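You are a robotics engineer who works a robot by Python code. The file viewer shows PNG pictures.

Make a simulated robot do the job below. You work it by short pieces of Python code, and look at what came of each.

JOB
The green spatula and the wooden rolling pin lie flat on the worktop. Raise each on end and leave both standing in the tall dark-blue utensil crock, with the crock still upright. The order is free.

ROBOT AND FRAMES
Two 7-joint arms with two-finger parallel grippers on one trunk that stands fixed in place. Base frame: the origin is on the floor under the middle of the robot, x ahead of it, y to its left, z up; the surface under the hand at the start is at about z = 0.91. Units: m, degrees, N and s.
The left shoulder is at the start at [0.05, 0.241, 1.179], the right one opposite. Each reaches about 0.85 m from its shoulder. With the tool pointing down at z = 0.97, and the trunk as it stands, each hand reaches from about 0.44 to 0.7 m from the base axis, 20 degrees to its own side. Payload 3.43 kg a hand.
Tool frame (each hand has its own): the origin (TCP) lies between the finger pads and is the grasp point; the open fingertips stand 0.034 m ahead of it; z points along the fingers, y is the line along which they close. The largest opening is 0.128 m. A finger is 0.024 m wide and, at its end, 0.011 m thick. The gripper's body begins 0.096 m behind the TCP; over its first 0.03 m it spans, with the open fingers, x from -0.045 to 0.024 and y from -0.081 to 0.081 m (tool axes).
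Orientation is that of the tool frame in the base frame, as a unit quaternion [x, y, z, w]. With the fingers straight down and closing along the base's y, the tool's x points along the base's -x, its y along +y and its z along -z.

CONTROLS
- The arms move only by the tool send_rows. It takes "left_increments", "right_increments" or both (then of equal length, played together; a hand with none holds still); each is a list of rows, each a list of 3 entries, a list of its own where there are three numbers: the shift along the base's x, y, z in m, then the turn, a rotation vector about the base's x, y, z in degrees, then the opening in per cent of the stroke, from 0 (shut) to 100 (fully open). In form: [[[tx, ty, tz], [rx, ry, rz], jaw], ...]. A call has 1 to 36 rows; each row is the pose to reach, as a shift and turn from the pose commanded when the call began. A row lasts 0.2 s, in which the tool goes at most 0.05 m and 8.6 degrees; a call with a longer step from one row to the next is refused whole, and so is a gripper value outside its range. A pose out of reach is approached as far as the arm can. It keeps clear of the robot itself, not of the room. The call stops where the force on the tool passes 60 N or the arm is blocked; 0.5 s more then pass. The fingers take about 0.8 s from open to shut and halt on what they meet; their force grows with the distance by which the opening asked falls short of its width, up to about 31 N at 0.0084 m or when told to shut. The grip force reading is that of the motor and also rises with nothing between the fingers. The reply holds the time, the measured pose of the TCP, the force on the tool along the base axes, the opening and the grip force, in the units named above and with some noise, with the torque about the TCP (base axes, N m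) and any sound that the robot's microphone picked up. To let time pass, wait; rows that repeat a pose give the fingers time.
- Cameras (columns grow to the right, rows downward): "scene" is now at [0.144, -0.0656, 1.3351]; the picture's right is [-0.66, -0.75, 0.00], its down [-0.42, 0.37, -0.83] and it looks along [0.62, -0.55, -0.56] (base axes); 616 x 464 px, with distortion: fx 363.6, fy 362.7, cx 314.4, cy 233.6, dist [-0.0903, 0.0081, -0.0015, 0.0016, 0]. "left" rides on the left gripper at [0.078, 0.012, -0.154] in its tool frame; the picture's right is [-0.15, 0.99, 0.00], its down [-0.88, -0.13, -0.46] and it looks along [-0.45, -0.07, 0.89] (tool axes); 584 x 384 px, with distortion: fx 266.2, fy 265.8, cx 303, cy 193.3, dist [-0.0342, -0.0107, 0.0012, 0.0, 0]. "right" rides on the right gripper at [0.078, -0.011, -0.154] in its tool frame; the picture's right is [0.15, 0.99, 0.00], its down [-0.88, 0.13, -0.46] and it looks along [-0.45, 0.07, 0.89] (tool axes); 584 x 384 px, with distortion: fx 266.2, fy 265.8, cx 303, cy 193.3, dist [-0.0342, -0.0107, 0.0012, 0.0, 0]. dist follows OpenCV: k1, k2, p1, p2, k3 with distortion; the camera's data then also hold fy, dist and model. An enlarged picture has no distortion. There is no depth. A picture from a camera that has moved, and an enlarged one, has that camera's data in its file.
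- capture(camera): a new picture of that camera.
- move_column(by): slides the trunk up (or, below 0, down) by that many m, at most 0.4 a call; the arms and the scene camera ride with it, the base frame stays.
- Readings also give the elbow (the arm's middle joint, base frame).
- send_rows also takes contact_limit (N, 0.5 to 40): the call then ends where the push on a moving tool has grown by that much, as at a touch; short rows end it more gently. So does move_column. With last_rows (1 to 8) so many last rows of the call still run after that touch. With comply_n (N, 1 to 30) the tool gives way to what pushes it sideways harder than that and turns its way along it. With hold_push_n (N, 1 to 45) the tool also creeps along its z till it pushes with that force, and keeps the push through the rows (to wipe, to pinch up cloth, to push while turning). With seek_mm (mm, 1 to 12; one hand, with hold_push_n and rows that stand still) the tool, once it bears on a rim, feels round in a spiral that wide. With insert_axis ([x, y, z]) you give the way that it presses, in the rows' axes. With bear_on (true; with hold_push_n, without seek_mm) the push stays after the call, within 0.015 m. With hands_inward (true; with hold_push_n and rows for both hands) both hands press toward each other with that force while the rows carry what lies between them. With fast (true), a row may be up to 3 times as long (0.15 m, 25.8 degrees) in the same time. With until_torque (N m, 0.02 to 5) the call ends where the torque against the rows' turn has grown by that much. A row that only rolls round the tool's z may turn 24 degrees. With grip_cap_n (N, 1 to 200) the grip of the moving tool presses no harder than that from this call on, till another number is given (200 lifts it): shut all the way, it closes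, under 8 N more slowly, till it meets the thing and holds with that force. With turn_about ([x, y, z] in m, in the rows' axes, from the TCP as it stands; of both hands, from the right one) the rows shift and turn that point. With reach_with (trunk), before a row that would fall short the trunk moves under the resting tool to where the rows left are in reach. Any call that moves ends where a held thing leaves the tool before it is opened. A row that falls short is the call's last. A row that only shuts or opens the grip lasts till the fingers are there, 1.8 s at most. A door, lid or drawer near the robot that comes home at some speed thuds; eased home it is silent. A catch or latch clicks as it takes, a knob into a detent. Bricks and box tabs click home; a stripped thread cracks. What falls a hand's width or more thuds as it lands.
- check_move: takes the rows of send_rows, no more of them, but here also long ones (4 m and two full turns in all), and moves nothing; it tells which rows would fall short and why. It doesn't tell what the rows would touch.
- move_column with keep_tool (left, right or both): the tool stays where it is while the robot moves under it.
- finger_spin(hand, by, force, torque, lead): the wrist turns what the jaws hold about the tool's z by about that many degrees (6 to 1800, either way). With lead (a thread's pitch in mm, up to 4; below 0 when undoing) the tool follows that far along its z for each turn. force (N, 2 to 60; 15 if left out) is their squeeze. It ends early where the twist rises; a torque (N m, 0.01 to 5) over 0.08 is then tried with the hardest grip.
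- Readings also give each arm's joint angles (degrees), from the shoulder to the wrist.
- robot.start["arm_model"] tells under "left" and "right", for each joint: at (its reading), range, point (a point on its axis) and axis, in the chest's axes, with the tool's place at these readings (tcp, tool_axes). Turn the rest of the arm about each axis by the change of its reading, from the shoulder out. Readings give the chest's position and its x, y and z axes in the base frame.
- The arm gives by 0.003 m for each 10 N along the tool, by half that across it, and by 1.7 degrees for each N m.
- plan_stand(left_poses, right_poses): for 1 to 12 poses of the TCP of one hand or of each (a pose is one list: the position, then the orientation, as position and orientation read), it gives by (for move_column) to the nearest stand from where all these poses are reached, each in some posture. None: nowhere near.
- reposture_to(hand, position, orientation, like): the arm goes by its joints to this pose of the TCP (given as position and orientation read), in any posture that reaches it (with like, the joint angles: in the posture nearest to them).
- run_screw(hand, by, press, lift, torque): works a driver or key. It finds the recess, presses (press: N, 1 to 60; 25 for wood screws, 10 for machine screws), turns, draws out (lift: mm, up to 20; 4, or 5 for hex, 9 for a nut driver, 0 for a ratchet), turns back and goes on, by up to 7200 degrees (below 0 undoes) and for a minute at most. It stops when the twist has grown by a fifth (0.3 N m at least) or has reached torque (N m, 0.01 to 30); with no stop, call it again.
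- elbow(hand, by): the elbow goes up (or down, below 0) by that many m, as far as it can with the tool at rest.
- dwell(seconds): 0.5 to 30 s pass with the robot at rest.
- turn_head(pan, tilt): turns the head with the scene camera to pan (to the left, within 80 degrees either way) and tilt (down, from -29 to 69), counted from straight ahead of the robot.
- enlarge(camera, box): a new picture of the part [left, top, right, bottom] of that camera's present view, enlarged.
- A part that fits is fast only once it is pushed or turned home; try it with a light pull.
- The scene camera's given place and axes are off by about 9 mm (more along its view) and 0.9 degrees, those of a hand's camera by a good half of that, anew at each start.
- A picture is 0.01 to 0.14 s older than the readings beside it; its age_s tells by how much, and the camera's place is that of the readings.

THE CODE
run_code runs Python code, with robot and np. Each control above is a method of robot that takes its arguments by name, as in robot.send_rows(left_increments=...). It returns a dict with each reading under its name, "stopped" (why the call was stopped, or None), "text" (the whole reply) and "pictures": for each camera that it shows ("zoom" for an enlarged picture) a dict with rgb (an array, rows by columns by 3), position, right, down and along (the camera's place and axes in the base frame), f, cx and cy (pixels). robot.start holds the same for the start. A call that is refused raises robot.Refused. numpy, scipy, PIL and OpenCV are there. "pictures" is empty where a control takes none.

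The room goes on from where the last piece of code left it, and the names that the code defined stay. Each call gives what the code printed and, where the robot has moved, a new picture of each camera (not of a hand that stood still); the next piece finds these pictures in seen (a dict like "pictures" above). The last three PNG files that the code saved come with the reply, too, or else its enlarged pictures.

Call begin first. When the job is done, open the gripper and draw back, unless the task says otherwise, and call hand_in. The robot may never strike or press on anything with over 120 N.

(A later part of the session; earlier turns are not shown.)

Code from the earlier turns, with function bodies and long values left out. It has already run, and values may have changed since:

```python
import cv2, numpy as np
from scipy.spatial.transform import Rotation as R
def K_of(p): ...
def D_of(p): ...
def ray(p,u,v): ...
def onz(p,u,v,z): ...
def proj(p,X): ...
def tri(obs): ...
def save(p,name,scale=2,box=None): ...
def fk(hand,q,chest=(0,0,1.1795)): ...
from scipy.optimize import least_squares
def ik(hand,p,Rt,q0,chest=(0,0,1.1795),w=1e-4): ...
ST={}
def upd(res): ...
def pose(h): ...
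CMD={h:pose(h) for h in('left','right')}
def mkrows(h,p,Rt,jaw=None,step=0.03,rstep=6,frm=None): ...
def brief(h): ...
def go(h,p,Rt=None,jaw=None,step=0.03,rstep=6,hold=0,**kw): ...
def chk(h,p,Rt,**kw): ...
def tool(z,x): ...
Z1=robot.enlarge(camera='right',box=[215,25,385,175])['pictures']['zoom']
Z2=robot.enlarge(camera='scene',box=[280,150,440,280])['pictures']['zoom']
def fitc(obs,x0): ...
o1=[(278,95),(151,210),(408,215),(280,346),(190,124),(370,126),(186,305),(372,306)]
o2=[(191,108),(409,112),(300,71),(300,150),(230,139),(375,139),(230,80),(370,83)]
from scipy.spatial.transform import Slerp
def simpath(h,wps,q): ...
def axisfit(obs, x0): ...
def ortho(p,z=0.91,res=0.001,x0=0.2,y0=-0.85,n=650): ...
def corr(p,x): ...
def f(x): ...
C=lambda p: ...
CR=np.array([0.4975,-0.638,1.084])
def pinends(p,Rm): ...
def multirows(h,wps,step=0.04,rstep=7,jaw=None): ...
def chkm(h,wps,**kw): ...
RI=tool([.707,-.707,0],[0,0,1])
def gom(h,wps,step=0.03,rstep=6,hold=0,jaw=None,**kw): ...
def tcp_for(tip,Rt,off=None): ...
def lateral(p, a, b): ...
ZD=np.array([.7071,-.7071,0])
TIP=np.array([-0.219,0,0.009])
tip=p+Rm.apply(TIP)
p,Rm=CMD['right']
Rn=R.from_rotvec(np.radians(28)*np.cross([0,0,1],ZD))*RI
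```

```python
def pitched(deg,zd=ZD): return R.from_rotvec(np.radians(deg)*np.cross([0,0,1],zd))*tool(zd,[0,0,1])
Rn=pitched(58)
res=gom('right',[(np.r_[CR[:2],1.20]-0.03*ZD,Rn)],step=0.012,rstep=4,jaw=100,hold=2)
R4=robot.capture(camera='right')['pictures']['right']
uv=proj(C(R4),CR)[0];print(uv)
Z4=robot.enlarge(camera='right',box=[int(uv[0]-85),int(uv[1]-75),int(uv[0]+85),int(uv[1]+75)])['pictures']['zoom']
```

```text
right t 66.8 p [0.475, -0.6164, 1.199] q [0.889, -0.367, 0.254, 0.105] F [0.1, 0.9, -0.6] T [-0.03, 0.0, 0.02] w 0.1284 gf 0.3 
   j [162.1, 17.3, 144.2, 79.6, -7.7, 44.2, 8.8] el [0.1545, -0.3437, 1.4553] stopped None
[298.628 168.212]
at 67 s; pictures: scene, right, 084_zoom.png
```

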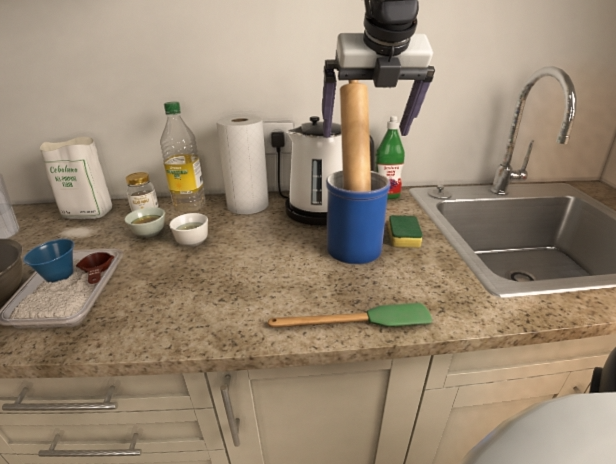

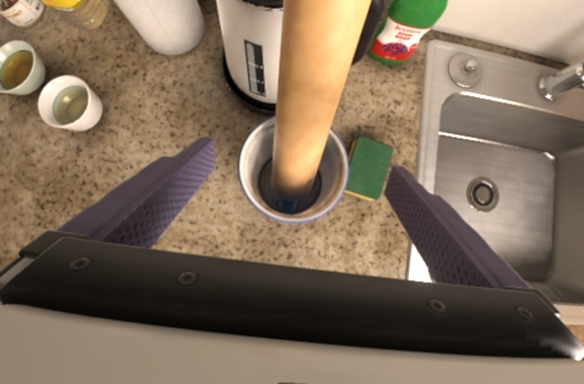

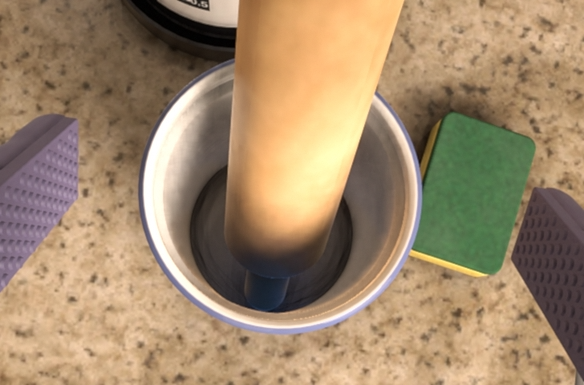

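```python
p,Rm=CMD['right']
sa=np.array([0.471-0.360,-0.3616+0.473,0]);sa/=np.linalg.norm(sa)
RS=tool([0,0,-1],-sa)
res=gom('right',[(p-0.08*ZD,Rm),([0.36,-0.50,1.17],tool([0,0,-1],[0.3,-1,0])),([0.325,-0.505,1.09],RS)],step=0.02,rstep=6,hold=2)
R5=robot.capture(camera='right')['pictures']['right'];save(R5,'a.png')
```

```text
right t 71.9 p [0.3223, -0.5057, 1.0894] q [-0.382, 0.924, 0.0, 0.002] F [0.5, 0.5, -0.6] T [0.01, 0.02, -0.02] w 0.1284 gf 0.0 
   j [136.8, -7.5, 108.1, 104.1, 45.7, 72.8, 53.2] el [0.2636, -0.2194, 1.3989] stopped None
at 72 s; pictures: scene, right, a.png
```

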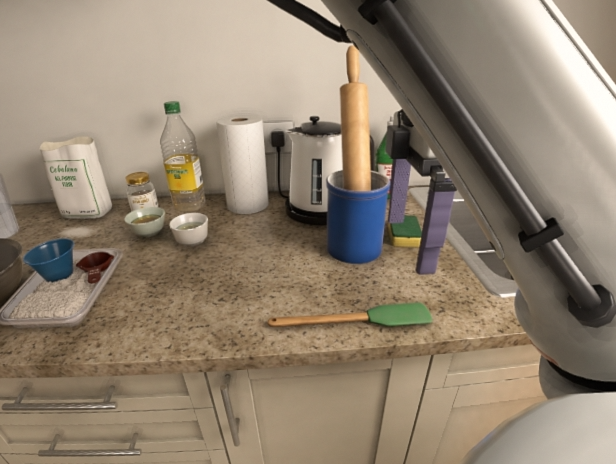

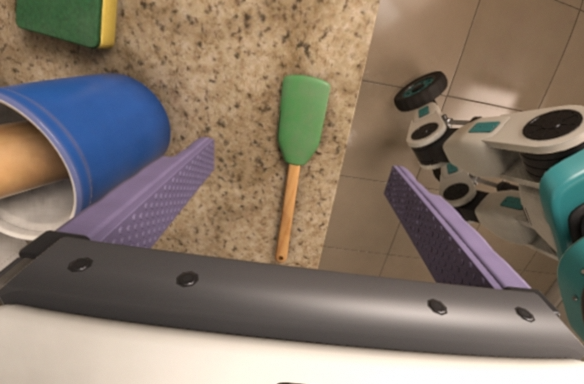

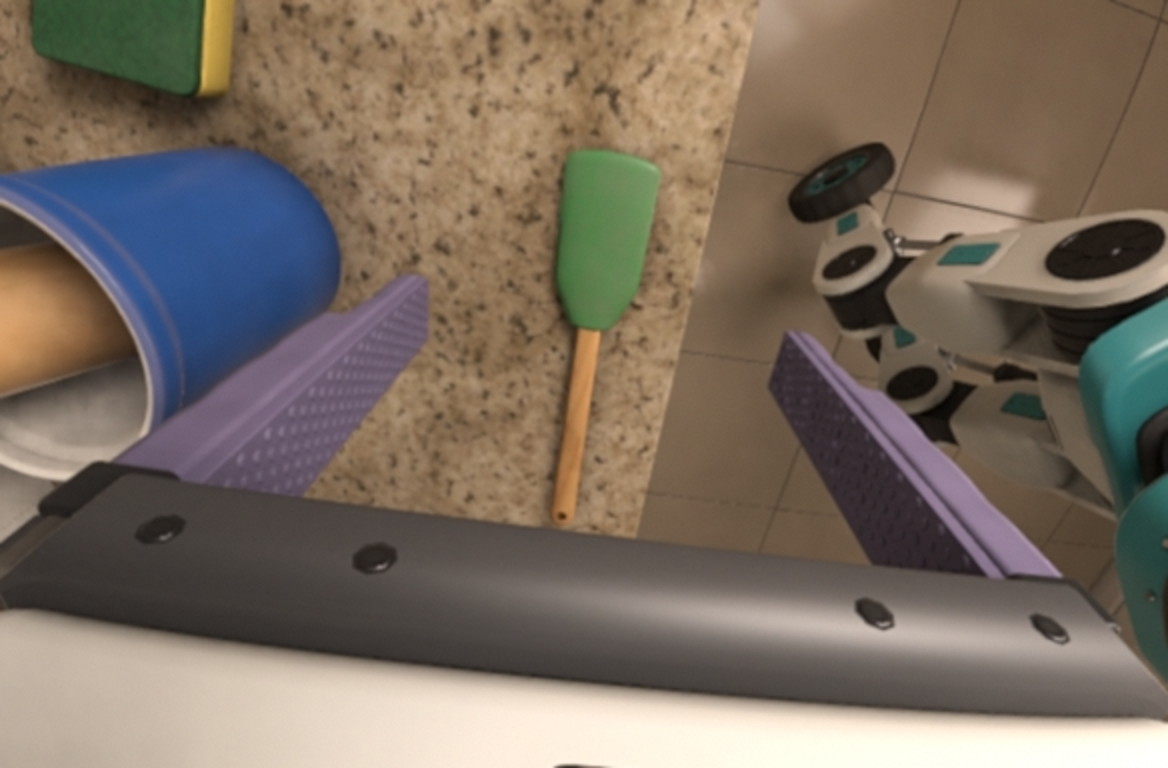

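```python
Z5=robot.enlarge(camera='right',box=[220,65,380,270])['pictures']['zoom']
Z6=robot.enlarge(camera='scene',box=[340,280,445,345])['pictures']['zoom']
Z7=robot.enlarge(camera='left',box=[225,135,305,195])['pictures']['zoom']
cR=C(R5)
for n,(u,v) in dict(tipL=(567,153),tipR=(660,165),midL=(557,255),midR=(645,265),shL=(557,285),shR=(637,292),nkL=(575,325),nkR=(605,329),hL=(578,335),hR=(600,337),eL=(554,510),eR=(576,512),end=(563,527),hole=(563,516)).items():
    X=onz(cR,u/2-.25,v/2-.25,0.917);print(n,X,round(X@sa,4),round(X@np.cross([0,0,1],sa),4))
```

```text
tipL [ 0.3099 -0.5626  0.917 ] -0.1797 -0.6166
tipR [ 0.2712 -0.5265  0.917 ] -0.1815 -0.5637
midL [ 0.3503 -0.5207  0.917 ] -0.1216 -0.6157
midR [ 0.3105 -0.484   0.917 ] -0.1237 -0.5616
shL [ 0.362 -0.506  0.917] -0.1029 -0.6136
shR [ 0.3242 -0.4728  0.917 ] -0.1061 -0.5634
nkL [ 0.3691 -0.4783  0.917 ] -0.0783 -0.5991
nkR [ 0.3551 -0.4647  0.917 ] -0.0785 -0.5795
hL [ 0.3718 -0.4717  0.917 ] -0.0717 -0.5963
hR [ 0.361  -0.4621  0.917 ] -0.0725 -0.5819
eL [ 0.4754 -0.3674  0.917 ] 0.0753 -0.596
eR [ 0.4627 -0.3558  0.917 ] 0.0746 -0.5789
end [ 0.4804 -0.3498  0.917 ] 0.0913 -0.5872
hole [ 0.4734 -0.3586  0.917 ] 0.0802 -0.5884
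at 72 s; pictures: 090_zoom.png, 091_zoom.png, 092_zoom.png
```

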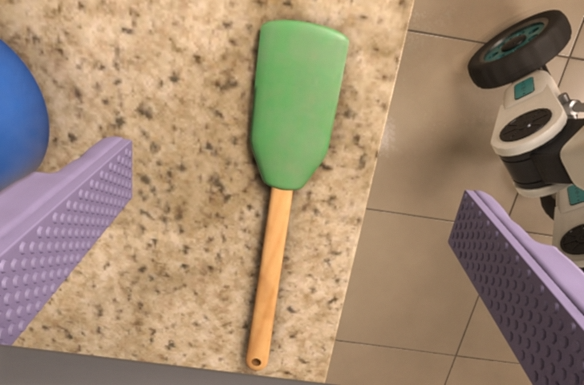

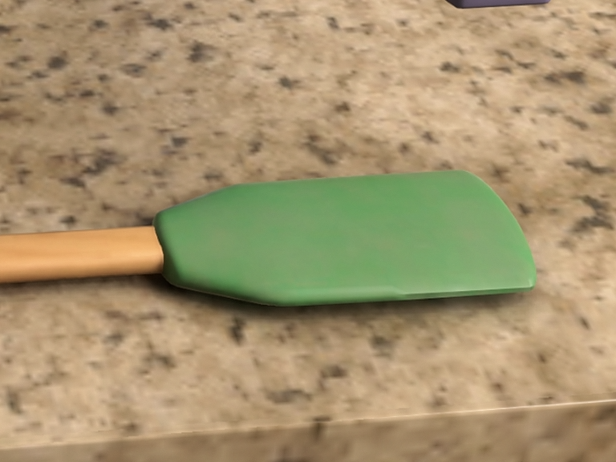

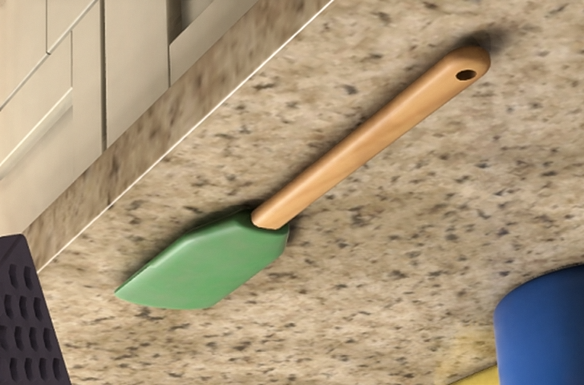

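```python
sn=np.cross([0,0,1],sa)
SG=-0.126*sa-0.5893*sn
sa2=R.from_euler('z',0.5,degrees=True).apply(sa);RS=tool([0,0,-1],-sa2);print(SG)
res=gom('right',[([SG[0],SG[1],0.965],RS)],step=0.015,jaw=64,hold=2)
res=gom('right',[([SG[0],SG[1],0.940],RS)],step=0.001,contact_limit=3)
Z8=robot.enlarge(camera='scene',box=[340,265,445,345])['pictures']['zoom']
```

```text
[ 0.3285 -0.5052 -0.    ]
right t 74.2 p [0.3256, -0.5058, 0.9643] q [-0.386, 0.922, 0.0, 0.002] F [-0.1, 0.2, -0.5] T [-0.01, -0.05, -0.04] w 0.0816 gf 0.0 
   j [127.6, -0.9, 119.3, 109.8, 57.6, 55.8, 46.1] el [0.3013, -0.2536, 1.3591] stopped None
!! time: 77.7
left_position: [0.5187, 0.0413, 1.1995]
left_orientation: [0.659, 0.657, -0.259, 0.259]
left_ft_force: [-0.7, -0.2, 0.1]
left_wrist_torque: [0.02, -0.01, 0.0]
left_grip_width: 0.128
left_grip_force: 0.0
left_joint angles: [95.5, 28.4, -61.0, 74.6, 114.3, -88.0, -36.0]
left_elbow: [0.3291, 0.3735, 1.2158]
right_position: [0.3271, -0.5059, 0.9529]
right_orientation: [-0.386, 0.922, 0.0, 0.002]
right_ft_force: [0.3, 0.0, -0.2]
right_wrist_torque: [0.01, 0.01, -0.01]
right_grip_width: 0.0816
right_grip_force: 0.0
right_joint angles: [126.9, -0.1, 120.9, 109.8, 58.4, 54.0, 45.9]
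right_elbow: [0.3054, -0.257, 1.3573]
right joints allow a turn about the tool's z of: [130.0, -280.0]
trunk travel left (down, up): [-0.35, 0.051]
chest position: [0.0003, -0.0003, 1.18]
chest axes: [[1.0, 0.0, 0.0], [0.0, 1.0, 0.0], [0.0, 0.0, 1.0]]
head pan, tilt: [-50.0, 29.9]
stopped in row 14 (right hand): the force on the tool changed by as much as was asked; the commanded pose now lies on the row's line, as far along as the tool got
right t 77.7 p [0.3271, -0.5059, 0.9529] q [-0.386, 0.922, 0.0, 0.002] F [0.3, 0.0, -0.2] T [0.01, 0.01, -0.01] w 0.0816 gf 0.0 
   j [126.9, -0.1, 120.9, 109.8, 58.4, 54.0, 45.9] el [0.3054, -0.257, 1.3573] stopped stopped in row 14 (right hand): the force on the tool changed by as much as was asked; the commanded pose now lies on the row's line, as far along as the tool got
at 78 s; pictures: scene, right, 097_zoom.png
```

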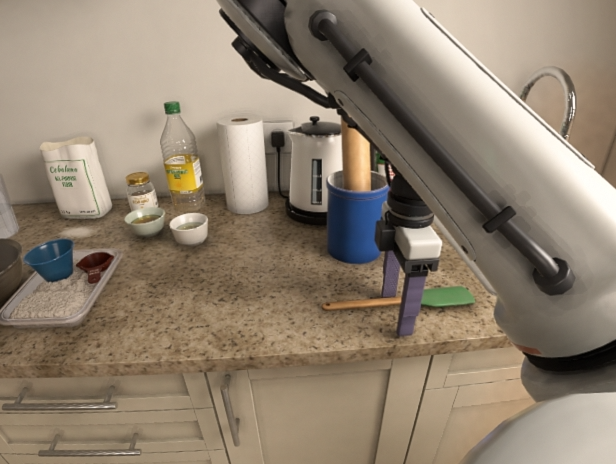

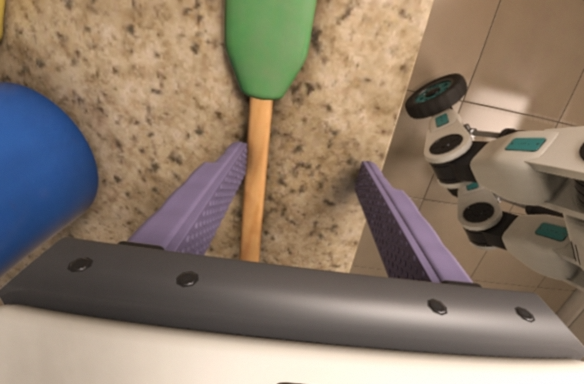

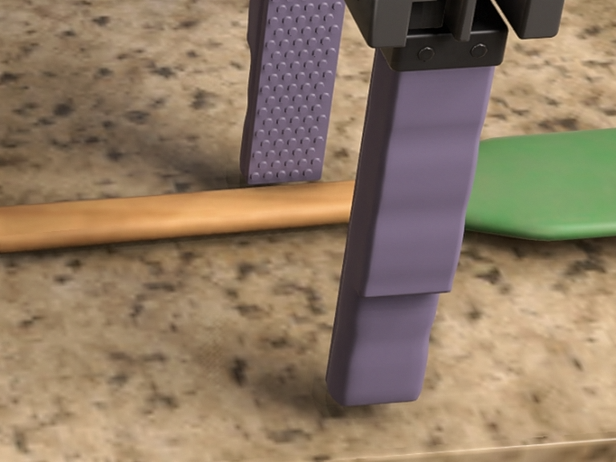

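```python
p,Rm=CMD['right']
res=gom('right',[(p+[0,0,0.03],RS),(p+[0,0,0.11]-0.07*sa,RS)],step=0.015,hold=2)
upd(robot.dwell(seconds=2))
R6=robot.capture(camera='right')['pictures']['right'];save(R6,'a.png')
```

```text
right t 80.4 p [0.2783, -0.5554, 1.0631] q [-0.389, 0.921, -0.001, -0.001] F [0.0, -0.5, -0.2] T [0.03, 0.0, 0.0] w 0.0816 gf 0.1 
   j [136.6, 2.2, 105.5, 104.2, 45.1, 67.4, 43.9] el [0.2651, -0.2719, 1.4014] stopped None
at 82 s; pictures: scene, right, a.png
```

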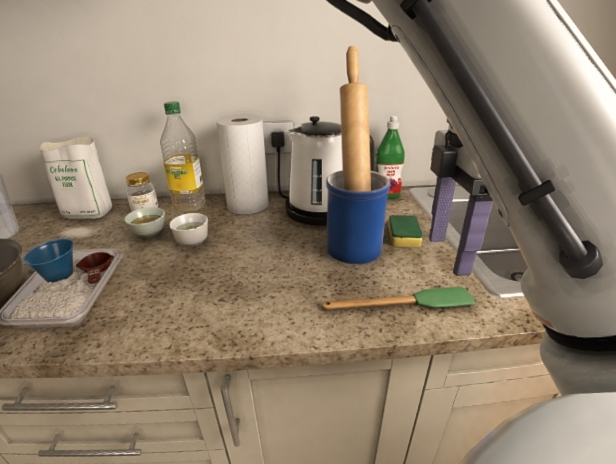

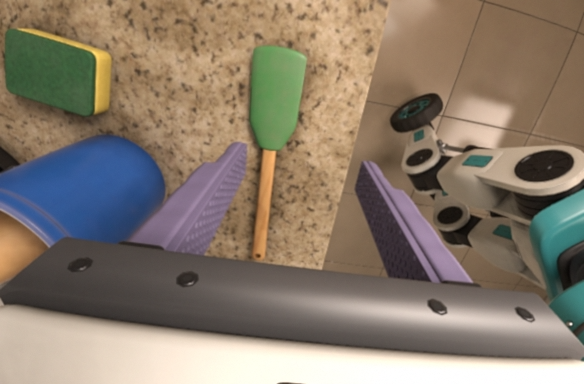

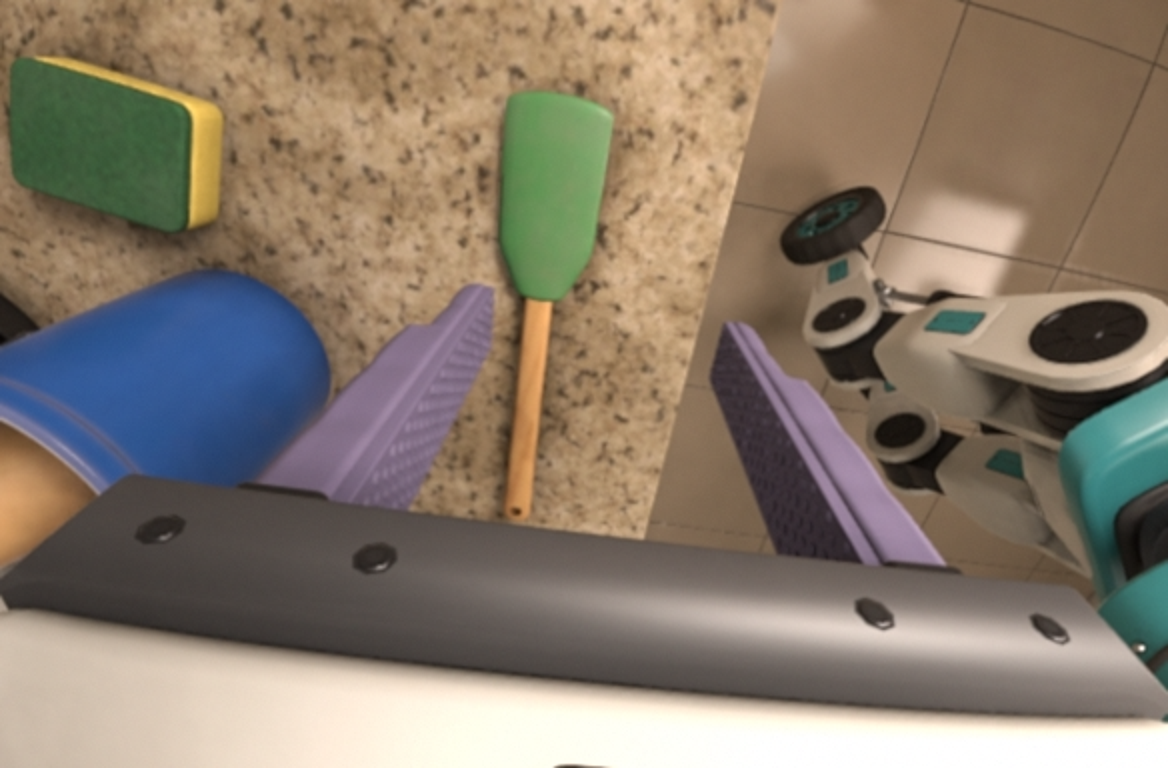

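```python
cR=C(R6);Q={}
for n,(u,v) in dict(tipL=(507,96),tipR=(613,112),midL=(501,200),midR=(600,212),nkL=(520,295),nkR=(558,300),hL=(524,305),hR=(551,307),eL=(505,505),eR=(531,507),end=(517,522),hole=(517,511)).items():
    X=onz(cR,u/2-.25,v/2-.25,0.917);Q[n]=X;print(n,X,round(X@sa,4),round(X@sn,4))
tipc=(Q['tipL']+Q['tipR'])/2;ec=(Q['eL']+Q['eR'])/2;sa2=(ec-tipc)/np.linalg.norm(ec-tipc)
nk=(Q['nkL']+Q['nkR'])/2;mc=(Q['midL']+Q['midR'])/2
SG=mc+sa2*((nk-mc)@sa2-0.048);print(SG,np.degrees(np.arctan2(sa2[1],sa2[0])),(Q['end']-SG)@sa2)
RS=tool([0,0,-1],-sa2)
res=gom('right',[([SG[0],SG[1],1.03],RS),([SG[0],SG[1],0.972],RS)],step=0.015,jaw=64,hold=3)
```

```text
tipL [ 0.2714 -0.6514  0.917 ] -0.2699 -0.6521
tipR [ 0.2328 -0.6151  0.917 ] -0.2714 -0.599
midL [ 0.3059 -0.6149  0.917 ] -0.2197 -0.6507
midR [ 0.2664 -0.5792  0.917 ] -0.2222 -0.5975
nkL [ 0.3309 -0.5682  0.917 ] -0.169 -0.6354
nkR [ 0.3148 -0.5531  0.917 ] -0.1696 -0.6134
hL [ 0.3328 -0.5622  0.917 ] -0.1633 -0.6325
hR [ 0.3207 -0.5521  0.917 ] -0.1647 -0.6169
eL [ 0.4366 -0.4561  0.917 ] -0.015 -0.6312
eR [ 0.4227 -0.4441  0.917 ] -0.0163 -0.6129
end [ 0.4395 -0.4393  0.917 ] -0.001 -0.6214
hole [ 0.4331 -0.4471  0.917 ] -0.011 -0.6224
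[ 0.2887 -0.5944  0.917 ] 45.886895281438534 0.21633814834663326
right t 84.7 p [0.2899, -0.5966, 0.9724] q [-0.393, 0.919, 0.0, -0.001] F [-0.4, 1.0, -0.6] T [-0.01, 0.03, 0.01] w 0.0816 gf 0.1 
   j [128.5, 14.2, 113.4, 98.2, 50.8, 57.9, 41.3] el [0.2878, -0.3357, 1.3578] stopped None
at 85 s; pictures: scene, right
```

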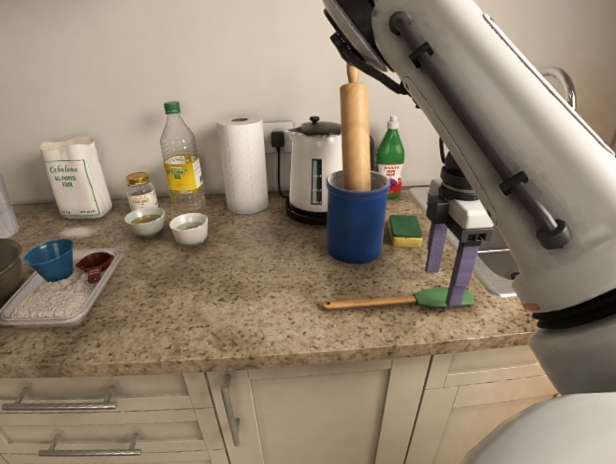

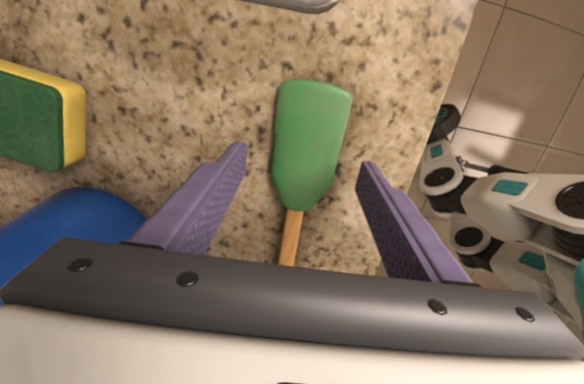

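```python
res=gom('right',[([SG[0],SG[1],0.940],RS)],step=0.001,contact_limit=3)
Z8=robot.enlarge(camera='scene',box=[395,250,500,330])['pictures']['zoom']
```

```text
!! time: 91.5
left_position: [0.5187, 0.0413, 1.1995]
left_orientation: [0.659, 0.657, -0.259, 0.259]
left_ft_force: [0.6, 0.3, -0.4]
left_wrist_torque: [-0.02, -0.02, -0.04]
left_grip_width: 0.128
left_grip_force: 0.1
left_joint angles: [95.5, 28.4, -61.0, 74.5, 114.3, -88.0, -36.0]
left_elbow: [0.3291, 0.3735, 1.2158]
right_position: [0.2893, -0.5957, 0.945]
right_orientation: [-0.393, 0.919, 0.0, -0.001]
right_ft_force: [-0.5, 0.5, 0.9]
right_wrist_torque: [-0.03, -0.01, 0.07]
right_grip_width: 0.0816
right_grip_force: 0.1
right_joint angles: [126.2, 16.0, 116.2, 98.7, 53.2, 54.4, 39.8]
right_elbow: [0.2905, -0.3424, 1.3434]
right joints allow a turn about the tool's z of: [140.0, -270.0]
trunk travel left (down, up): [-0.35, 0.051]
chest position: [0.0005, 0.0012, 1.18]
chest axes: [[1.0, 0.0, 0.0], [0.0, 1.0, -0.0001], [0.0, 0.0001, 1.0]]
head pan, tilt: [-50.0, 29.9]
stopped in row 31 (right hand): the force on the tool changed by as much as was asked; the commanded pose now lies on the row's line, as far along as the tool got
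right t 91.5 p [0.2893, -0.5957, 0.945] q [-0.393, 0.919, 0.0, -0.001] F [-0.5, 0.5, 0.9] T [-0.03, -0.01, 0.07] w 0.0816 gf 0.1 
   j [126.2, 16.0, 116.2, 98.7, 53.2, 54.4, 39.8] el [0.2905, -0.3424, 1.3434] stopped stopped in row 31 (right hand): the force on the tool changed by as much as was asked; the commanded pose now lies on the row's line, as far along as the tool got
at 91 s; pictures: scene, right, 109_zoom.png
```

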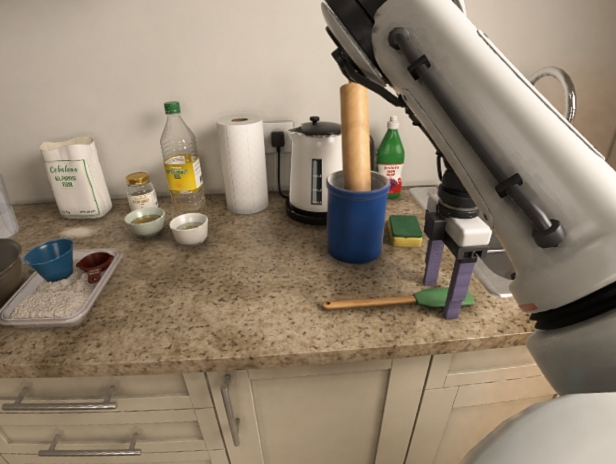

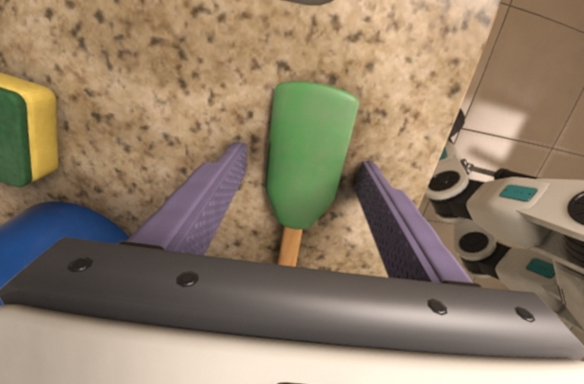

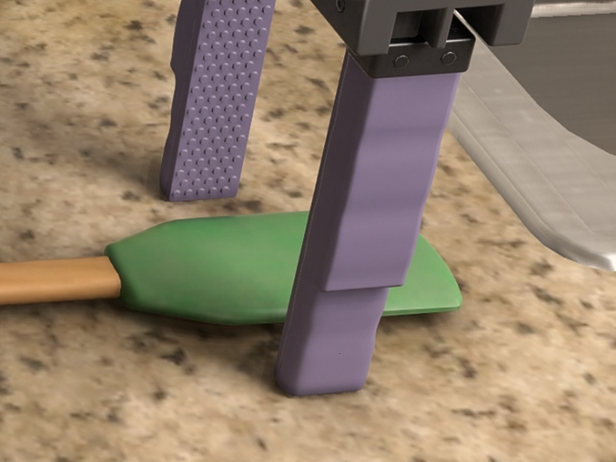

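```python
p,Rm=pose('right');CMD['right']=(p,RS)
pg=p+[0,0,0.001]+RS.apply([0,0.0028,0])
res=go('right',pg,RS,hold=1)
res=go('right',pg,RS,jaw=48,hold=1)
res=go('right',pg,RS,jaw=0,hold=5,grip_cap_n=18)
R7=robot.capture(camera='right')['pictures']['right'];pg7=pose('right')
res=go('right',pg+[0,0,0.04],RS,step=0.006,hold=4)
Z8=robot.enlarge(camera='scene',box=[310,230,500,330])['pictures']['zoom']
```

```text
right t 92.0 p [0.2879, -0.5938, 0.9453] q [-0.393, 0.919, 0.0, -0.001] F [-0.3, -0.4, 0.3] T [-0.01, 0.02, 0.0] w 0.0816 gf 0.1 
   j [126.5, 15.7, 116.0, 99.4, 53.3, 54.3, 39.5] el [0.2909, -0.3444, 1.3463] stopped None
right t 92.9 p [0.2879, -0.5939, 0.9454] q [-0.393, 0.919, 0.0, -0.001] F [-0.6, 0.0, 0.1] T [-0.02, -0.02, -0.01] w 0.0618 gf 0.1 
   j [126.5, 15.6, 116.0, 99.4, 53.2, 54.3, 39.5] el [0.2909, -0.3444, 1.3463] stopped None
right t 94.9 p [0.2879, -0.5939, 0.9454] q [-0.393, 0.919, -0.001, -0.001] F [0.3, 1.2, 0.6] T [0.03, -0.02, -0.02] w 0.0529 gf 17.2 
   j [126.5, 15.6, 116.0, 99.4, 53.3, 54.2, 39.5] el [0.2909, -0.3444, 1.3463] stopped None
right t 97.2 p [0.2882, -0.592, 0.9866] q [-0.393, 0.919, -0.001, -0.001] F [0.1, -1.7, -1.1] T [-0.04, -0.02, 0.0] w 0.0528 gf 16.5 
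   j [129.4, 12.4, 111.7, 99.2, 50.6, 59.5, 40.9] el [0.2873, -0.3266, 1.3645] stopped None
at 97 s; pictures: scene, right, 116_zoom.png
```

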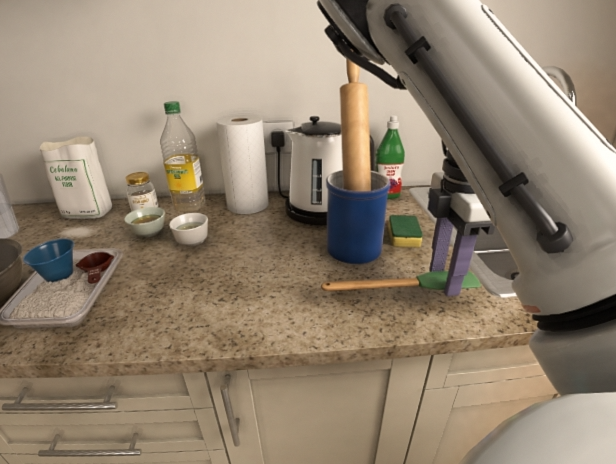

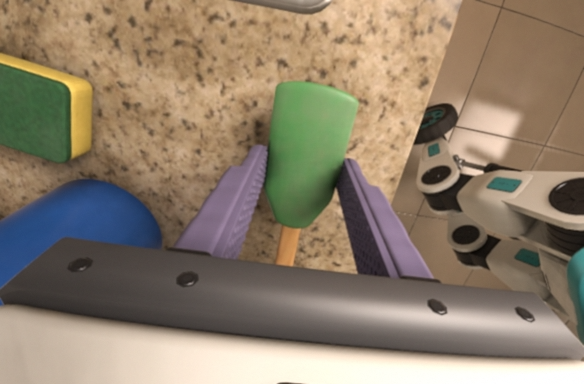

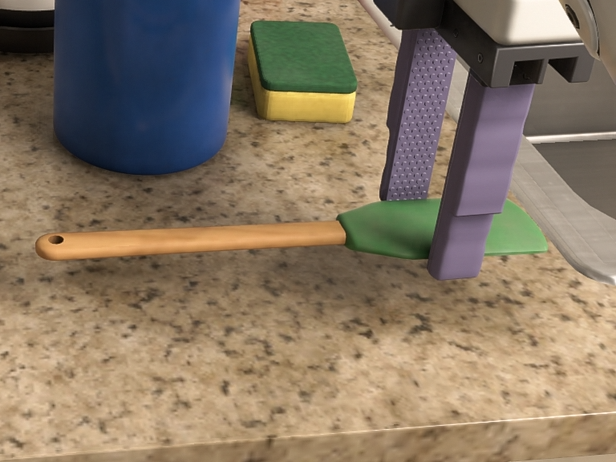

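```python
o4=[(144,190),(418,200),(280,327),(183,287),(378,289),(176,104),(385,103)]
cf,rs=fitc([(C(Z1),o1),(C(Z4),o4)],[.497,-.638,1.08,.058]);print(cf,rs)
cf2,rs=fitc([(C(Z1),o1),(C(Z4),o4),(Z2,o2)],[.497,-.638,1.08,.058]);print(cf2,rs)
U=ZD;V=np.array([.7071,.7071,0]);
def uvz(X,c): X=np.array(X)-[c[0],c[1],0];return np.array([X@U,X@V,X[2]]).round(4)
cz=C(Z4)
print('ledge',[uvz(onz(cz,u,v,cf[2]-0.015),cf) for u,v in [(163,190),(401,200),(278,311)]])
print('rim inner',[uvz(onz(cz,u,v,cf[2]),cf) for u,v in [(152,190),(410,200),(279,320)]])
print('floor',[uvz(onz(cz,u,v,0.92),cf) for u,v in [(190,230),(353,235),(215,290),(325,293)]])
print('foot',uvz(onz(cz,264,297,0.925),cf))
def pinfit(obs):
    def f(x):
        a=np.array([cf[0],cf[1],1.0])+x[0]*U+x[1]*V;d=np.array([0,0,1.])+x[2]*U+x[3]*V;d/=np.linalg.norm(d);out=[]
        for p,u,v in obs:
            o,rr=ray(p,u,v);n=np.cross(rr,d);n/=np.linalg.norm(n);out.append(abs((o-a)@n)-0.0277)
        return out
    s=least_squares(f,[-.009,0,.38,0]);return s.x,s.fun.round(4)
print(pinfit([(cz,u,v) for u,v in [(225,225),(327,238),(231,120),(365,120),(238,5),(401,5)]]))
```

```text
[ 0.5015 -0.637   1.0808  0.0583] [-0.0009  0.0004 -0.001   0.0006  0.0007  0.001   0.0014 -0.0021  0.0008
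 -0.0011 -0.0002  0.0011 -0.0007  0.0004 -0.0004]
[ 0.4992 -0.6374  1.0835  0.0581] [-0.0018 -0.0017  0.0003  0.0008 -0.0012  0.0014 -0.     -0.0006  0.0023
 -0.0033 -0.0015  0.0013 -0.0031  0.0022 -0.0013 -0.0023  0.0059  0.0012
  0.001  -0.0002  0.0013 -0.0046  0.0041]
ledge [array([-0.0054,  0.053 ,  1.0658]), array([ 0.0059, -0.0528,  1.0658]), array([-0.0512, -0.0044,  1.0658])]
rim inner [array([-0.0085,  0.0552,  1.0808]), array([ 0.0034, -0.0536,  1.0808]), array([-0.055 , -0.0047,  1.0808])]
floor [array([-0.005 ,  0.0534,  0.92  ]), array([ 0.0072, -0.0536,  0.92  ]), array([-0.0416,  0.0317,  0.92  ]), array([-0.0337, -0.04  ,  0.92  ])]
foot [-0.0419 -0.0004  0.925 ]
(array([-0.0068, -0.0004,  0.4526, -0.0014]), array([-0.    , -0.0001,  0.0001,  0.0001, -0.    , -0.0001]))
at 97 s; pictures: none, as the robot has not moved
```

```python
CC=np.array([0.5005,-0.637,0]);Zu=np.array([0,0,1.])
STIP=np.array([-0.216,0,0.029])
def spose(ztip,lean=6,u0=0.002,v0=0.0395,roll=0):
    Rt=pitched(-lean);d=Rt.apply([1,0,0]);tip=CC+u0*U+v0*V+Zu*1.0+d*(ztip-1.0)/d[2]
    return tip-Rt.apply(STIP),Rt
res=gom('right',[([0.30,-0.58,1.16],RS)],step=0.02,hold=1)
p1,Rt1=spose(1.125,u0=-0.02)
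p0,R0=CMD['right'];sl=Slerp([0,1],R.concatenate([R0,Rt1]))
for t in np.linspace(0,1,9): print(uvz(p0*(1-t)+p1*t+sl(t).apply(STIP),CC),uvz(p0*(1-t)+p1*t,CC))
print(chkm('right',[(p1,Rt1),spose(1.09),spose(0.92),spose(0.922,lean=14)],step=0.04,rstep=7))
```

```text
right t 99.5 p [0.2994, -0.5805, 1.1588] q [-0.393, 0.919, 0.0, -0.002] F [-0.4, -0.4, -0.6] T [-0.01, 0.07, 0.01] w 0.0527 gf 16.5 
   j [139.3, 4.1, 98.8, 86.1, 39.6, 84.1, 50.3] el [0.2517, -0.2836, 1.4107] stopped None
[-0.1854  0.1145  1.131 ] [-0.1821 -0.1015  1.16  ]
[-0.196   0.1225  1.1169] [-0.1699 -0.0838  1.1821]
[-0.1986  0.1218  1.1019] [-0.1577 -0.0662  1.2042]
[-0.1922  0.1139  1.0888] [-0.1455 -0.0486  1.2263]
[-0.1764  0.1006  1.0801] [-0.1333 -0.031   1.2484]
[-0.1513  0.084   1.0779] [-0.1211 -0.0134  1.2705]
[-0.118   0.0666  1.084 ] [-0.1089  0.0043  1.2926]
[-0.078   0.051   1.0995] [-0.0967  0.0219  1.3147]
[-0.0331  0.0395  1.125 ] [-0.0846  0.0395  1.3368]
(27, 'every row is in reach')
at 100 s; pictures: scene, right
```

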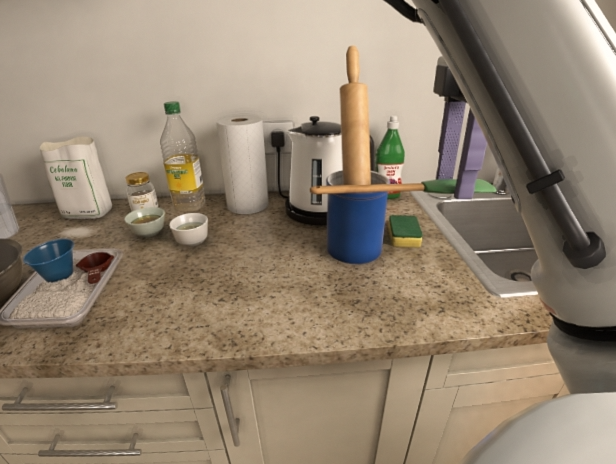

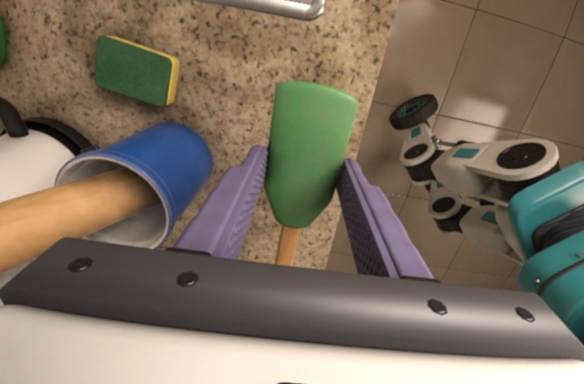

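```python
res=gom('right',[(p1,Rt1)],step=0.02,rstep=4.5,hold=2)
res=gom('right',[spose(1.10)],step=0.008,hold=3)
Zs=robot.enlarge(camera='scene',box=[290,90,430,220])['pictures']['zoom']
Zl=robot.enlarge(camera='left',box=[280,195,370,265])['pictures']['zoom']
```

```text
right t 106.5 p [0.4671, -0.5482, 1.3368] q [0.617, -0.254, 0.688, 0.286] F [0.8, 0.6, -0.2] T [0.03, -0.01, 0.0] w 0.0527 gf 16.1 
   j [63.0, -3.9, 33.4, 124.9, 155.7, 71.3, -29.6] el [0.3341, -0.2321, 1.0514] stopped None
right t 108.2 p [0.4858, -0.5642, 1.3098] q [0.616, -0.254, 0.689, 0.286] F [0.5, 0.7, -1.4] T [0.01, 0.04, 0.01] w 0.0524 gf 17.0 
   j [59.1, -3.4, 36.2, 121.9, 159.1, 65.5, -28.2] el [0.325, -0.2335, 1.0339] stopped None
at 108 s; pictures: scene, right, 126_zoom.png, 127_zoom.png
```

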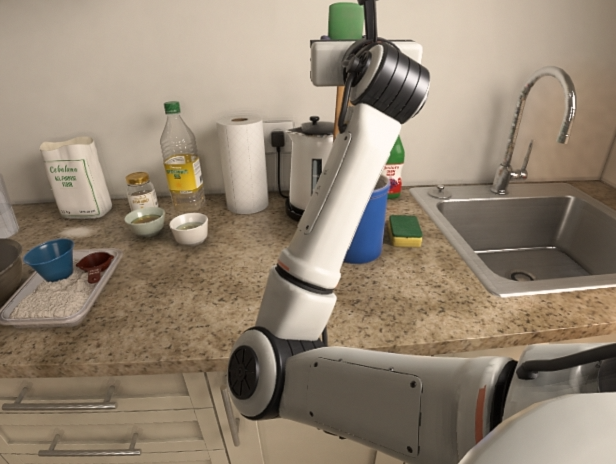

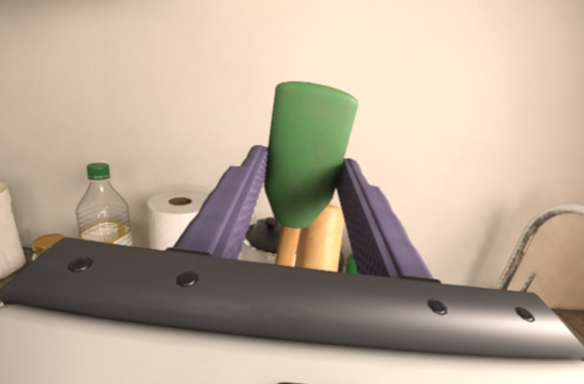

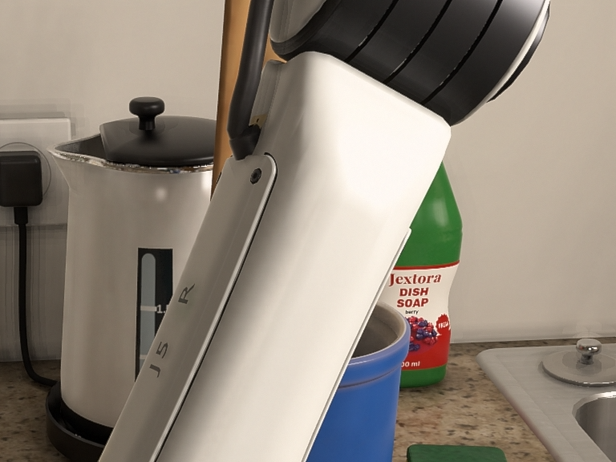

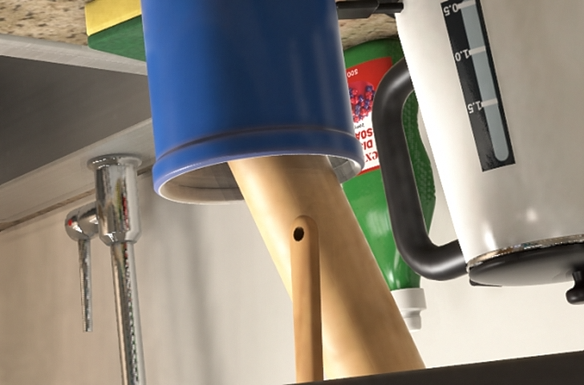

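```python
res=gom('right',[(p1,Rt1)],step=0.01,hold=1)
res=upd(robot.elbow(hand='right',by=0.4));print(res['text'])
```

```text
right t 109.4 p [0.4696, -0.5477, 1.3377] q [0.617, -0.255, 0.687, 0.286] F [0.2, 0.1, 0.1] T [0.02, 0.06, 0.01] w 0.0527 gf 16.2 
   j [62.9, -3.8, 33.0, 124.7, 155.5, 71.4, -29.1] el [0.3324, -0.2316, 1.0522] stopped None
time: 110.5
left_position: [0.5188, 0.0409, 1.1998]
left_orientation: [0.659, 0.657, -0.259, 0.259]
left_ft_force: [0.0, -0.4, 0.1]
left_wrist_torque: [0.01, -0.02, -0.03]
left_grip_width: 0.128
left_grip_force: 0.0
left_joint angles: [95.7, 28.2, -60.9, 74.3, 114.3, -88.2, -36.0]
left_elbow: [0.3274, 0.372, 1.2142]
right_position: [0.4683, -0.5494, 1.3373]
right_orientation: [0.617, -0.255, 0.687, 0.286]
right_ft_force: [-0.4, -0.2, -0.4]
right_wrist_torque: [-0.04, 0.03, 0.0]
right_grip_width: 0.0524
right_grip_force: 16.1
right_joint angles: [74.9, -17.9, 45.6, 124.6, 153.2, 63.2, -47.6]
right_elbow: [0.3435, -0.16, 1.1146]
right hand out of reach, approached as far as the arm can: row 1
trunk travel left (down, up): [-0.35, 0.051]
chest position: [0.0002, 0.0002, 1.1772]
chest axes: [[1.0, 0.0, -0.0001], [0.0, 1.0, 0.0003], [0.0001, -0.0003, 1.0]]
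head pan, tilt: [-50.0, 29.9]
at 110 s; pictures: scene, right
```

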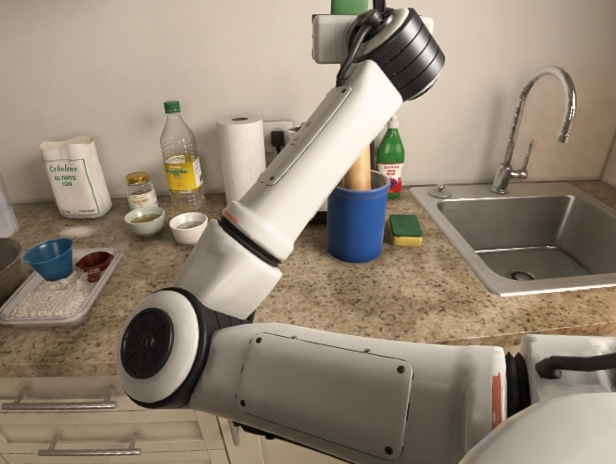

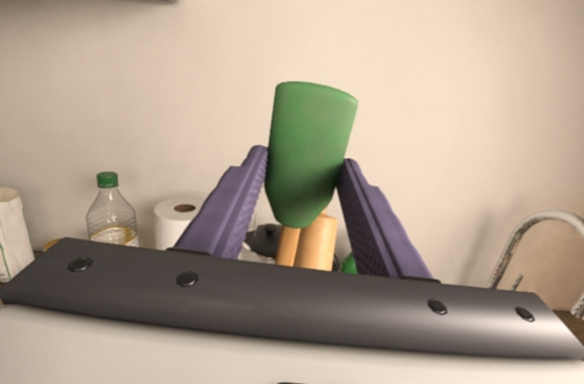

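```python
def spose(ztip,lean=6,u0=0.002,v0=0.0395,yaw=-15):
    Rt=pitched(-lean)*R.from_euler('x',yaw,degrees=True);d=Rt.apply([1,0,0]);tip=CC+u0*U+v0*V+Zu*1.0+d*(ztip-1.0)/d[2]
    return tip-Rt.apply(STIP),Rt
q=np.array(ST['right_joint angles'])
for yw in (-12,-20):
    print(yw,spose(1.1,yaw=yw)[1].apply([0,0,1]))
    simpath('right',[CMD['right'],spose(1.1,yaw=yw),spose(.92,yaw=yw),spose(.92,lean=13,yaw=yw)],q)
    print(chkm('right',[spose(1.1,yaw=yw),spose(.92,yaw=yw),spose(.92,lean=13,yaw=yw)],step=.02,rstep=4))
```

```text
-12 [ 0.5409 -0.8349  0.1022]
[ 73. -20.  46. 123. 149.  56. -44.] 0.0 el [ 0.34 -0.15  1.11]
[ 72. -22.  47. 120. 144.  49. -40.] 0.0 el [ 0.33 -0.14  1.1 ]
[ 70. -22.  46. 117. 137.  44. -32.] 0.0 el [ 0.33 -0.14  1.09]
--
[ 60. -22.  47. 119. 144.  39. -29.] 0.0 el [ 0.31 -0.14  1.04]
[ 50. -22.  48. 118. 148.  33. -24.] 0.0 el [ 0.28 -0.14  1.  ]
[ 42. -22.  50. 115. 151.  25. -19.] 0.0 el [ 0.26 -0.14  0.97]
--
[ 40. -22.  49. 115. 151.  22. -17.] 0.0 el [ 0.25 -0.14  0.96]
[ 37. -22.  48. 115. 152.  19. -15.] 0.0 el [ 0.24 -0.14  0.95]
[ 34. -22.  48. 115. 151.  15. -12.] 0.0 el [ 0.23 -0.14  0.95]
--
(15, 'every row is in reach')
-20 [ 0.419  -0.9027  0.0982]
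[ 73. -21.  46. 121. 145.  52. -41.] 0.0 el [ 0.34 -0.14  1.11]
[ 70. -22.  43. 117. 133.  44. -28.] 0.0 el [ 0.33 -0.14  1.09]
[ 68. -22.  42. 111. 117.  39. -12.] 0.0 el [ 0.33 -0.14  1.09]
--
[ 59. -22.  42. 113. 120.  35.  -6.] 0.0 el [ 0.31 -0.14  1.04]
[ 50. -22.  44. 112. 120.  30.   2.] 0.0 el [ 0.28 -0.14  1.  ]
[ 43. -22.  46. 109. 115.  24.  14.] 0.0 el [ 0.26 -0.14  0.97]
--
[ 40. -22.  45. 110. 112.  22.  20.] 0.0 el [ 0.25 -0.14  0.97]
[ 38. -22.  44. 110. 107.  20.  28.] 0.0 el [ 0.24 -0.14  0.96]
[ 36. -22.  44. 110. 100.  18.  37.] 0.0 el [ 0.23 -0.14  0.95]
--
(17, 'every row is in reach')
at 110 s; pictures: scene
```

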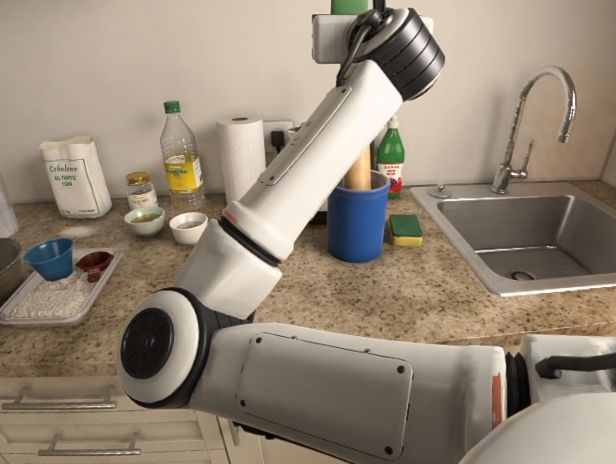

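```python
YW=-18
res=gom('right',[spose(1.125,u0=-0.01,yaw=YW),spose(1.088,yaw=YW)],step=0.008,rstep=2.5,hold=3)
Zs=robot.enlarge(camera='scene',box=[310,130,410,210])['pictures']['zoom']
Zl=robot.enlarge(camera='left',box=[280,195,370,265])['pictures']['zoom']
```

```text
right t 113.9 p [0.4935, -0.5599, 1.2998] q [0.563, -0.358, 0.64, 0.381] F [-0.3, 0.1, -0.9] T [0.03, 0.03, -0.01] w 0.0529 gf 16.8 
   j [56.1, -8.5, 28.0, 113.6, 124.8, 53.0, -2.7] el [0.316, -0.2043, 1.0216] stopped None
at 114 s; pictures: scene, right, 138_zoom.png, 139_zoom.png
```

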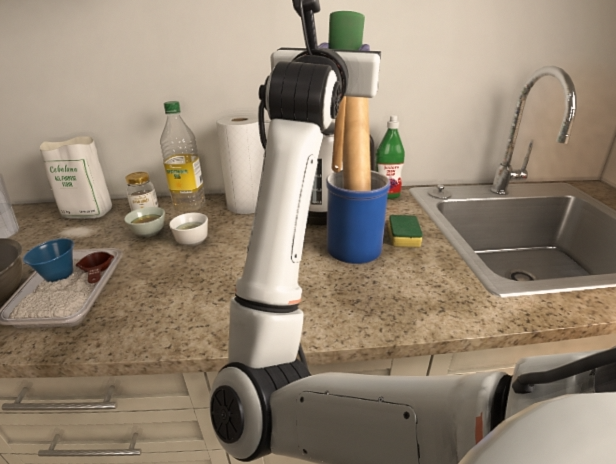

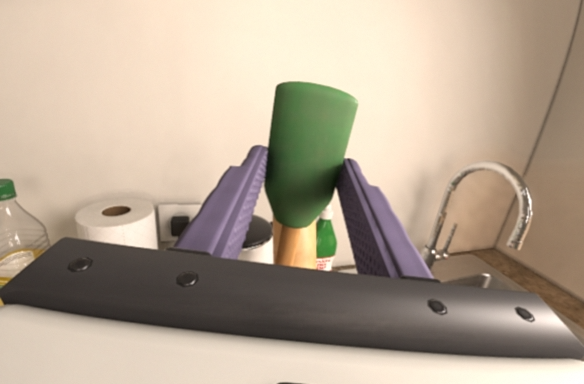

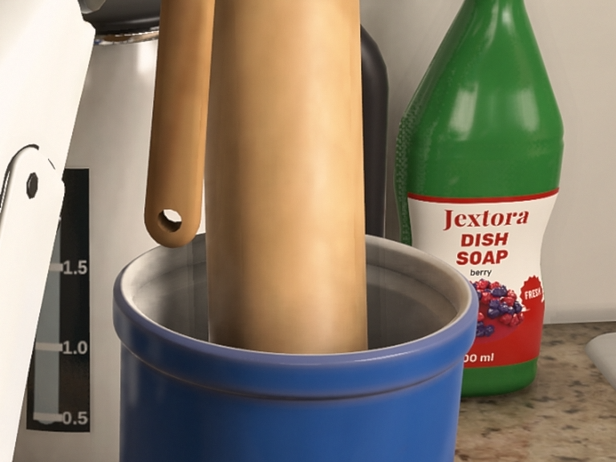

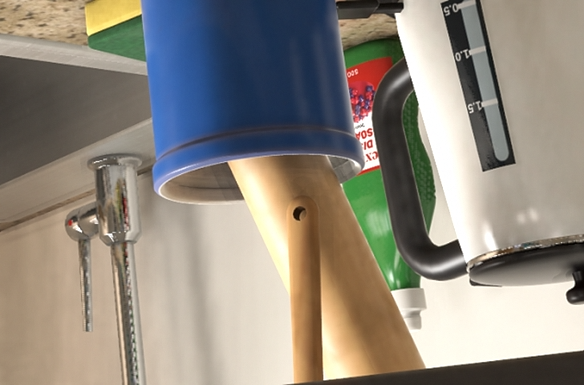

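```python
c1=tri([(Zs,296,293),(Zl,258.5,179)]);print(c1)
# shift each camera so that the rim centre lands on its known place
RC=CC+[0,0,1.081]
def fix(p,u,v):
    o,d=ray(p,u,v);e=(RC-o)/np.linalg.norm(RC-o);ax_=np.cross(d,e);Rr=R.from_rotvec(ax_)
    q=dict(p)
    for k in('right','down','along'): q[k]=Rr.apply(p[k])
    return q
Fs=fix(Zs,296,293);Fl=fix(Zl,258.5,179)
for a_,b_ in [((172.5,217),(303.5,212)),((171,245),(303,196))]:
    X,e=tri([(Fs,*a_),(Fl,*b_)]);print(uvz(X,CC),e)
def plane(p,a,b): return np.cross(ray(p,*a)[1],ray(p,*b)[1])
d=np.cross(plane(Fs,(172.5,210),(187,0)),plane(Fl,(304.5,225),(309,380)));d/=d[2];print('dir',d@U,d@V)
p,Rm=pose('right');print('kin',uvz(p+Rm.apply(STIP),CC),Rm.apply([1,0,0])@U,Rm.apply([1,0,0])@V)
print('rim half widths',lateral(Zs,(113,300),(479,300)),lateral(Zl,(153,185),(364,172)))
```

```text
(array([ 0.5087, -0.6613,  1.0702]), [0.0007960134382774412, 0.0007960134382771758])
[-0.0103  0.0446  1.1118] [0.0012068248362858713, 0.0012068248362859548]
[-0.0095  0.0447  1.1024] [0.0007103947811046507, 0.000710394781104271]
dir -0.1188903881585376 -0.02055249292588017
kin [-0.0076  0.0392  1.0884] -0.11329367172920335 0.006320729797358464
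rim half widths [ 0.1039  0.0667 -0.0063] [-0.1231  0.0032 -0.0069]
at 114 s; pictures: none, as the robot has not moved
```

```python
STIP=np.array([-0.216,0,0.029])+Rm.inv().apply(-0.002*U+0.0055*V);print(STIP)
sax=np.array([0,0,0.029])-STIP;sax/=np.linalg.norm(sax)
Rfix=R.from_rotvec(np.cross(sax,[1,0,0]))   # tool-frame turn taking the spatula axis onto tool x
def spose(ztip,lean=6,u0=0.002,v0=0.040,yaw=-18):
    Rs=pitched(-lean)*R.from_euler('x',yaw,degrees=True);d=Rs.apply([1,0,0]);tip=CC+u0*U+v0*V+Zu*1.0+d*(ztip-1.0)/d[2]
    Rt=Rs*Rfix
    return tip-Rt.apply(STIP),Rt
res=gom('right',[spose(1.088)],step=0.003,rstep=0.7,hold=2)
res=gom('right',[spose(1.04)],step=0.003,hold=2,contact_limit=2.8)
Zs=robot.enlarge(camera='scene',box=[310,130,410,210])['pictures']['zoom']
Zl=robot.enlarge(camera='left',box=[280,195,370,265])['pictures']['zoom']
```

```text
[-0.2157 -0.0046  0.0254]
right t 115.0 p [0.494, -0.5598, 1.2997] q [0.565, -0.349, 0.639, 0.388] F [-0.4, 0.4, -1.0] T [0.0, 0.0, -0.01] w 0.0529 gf 16.9 
   j [55.4, -8.1, 27.8, 113.7, 125.3, 52.6, -3.6] el [0.3156, -0.2083, 1.0171] stopped None
right t 119.0 p [0.4987, -0.5651, 1.2502] q [0.565, -0.349, 0.639, 0.389] F [0.6, -0.1, -0.5] T [0.0, 0.05, -0.03] w 0.0529 gf 16.4 
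   j [48.0, -9.5, 29.9, 114.6, 125.5, 47.3, 1.5] el [0.2908, -0.2001, 0.9845] stopped None
at 119 s; pictures: scene, right, 145_zoom.png, 146_zoom.png
```

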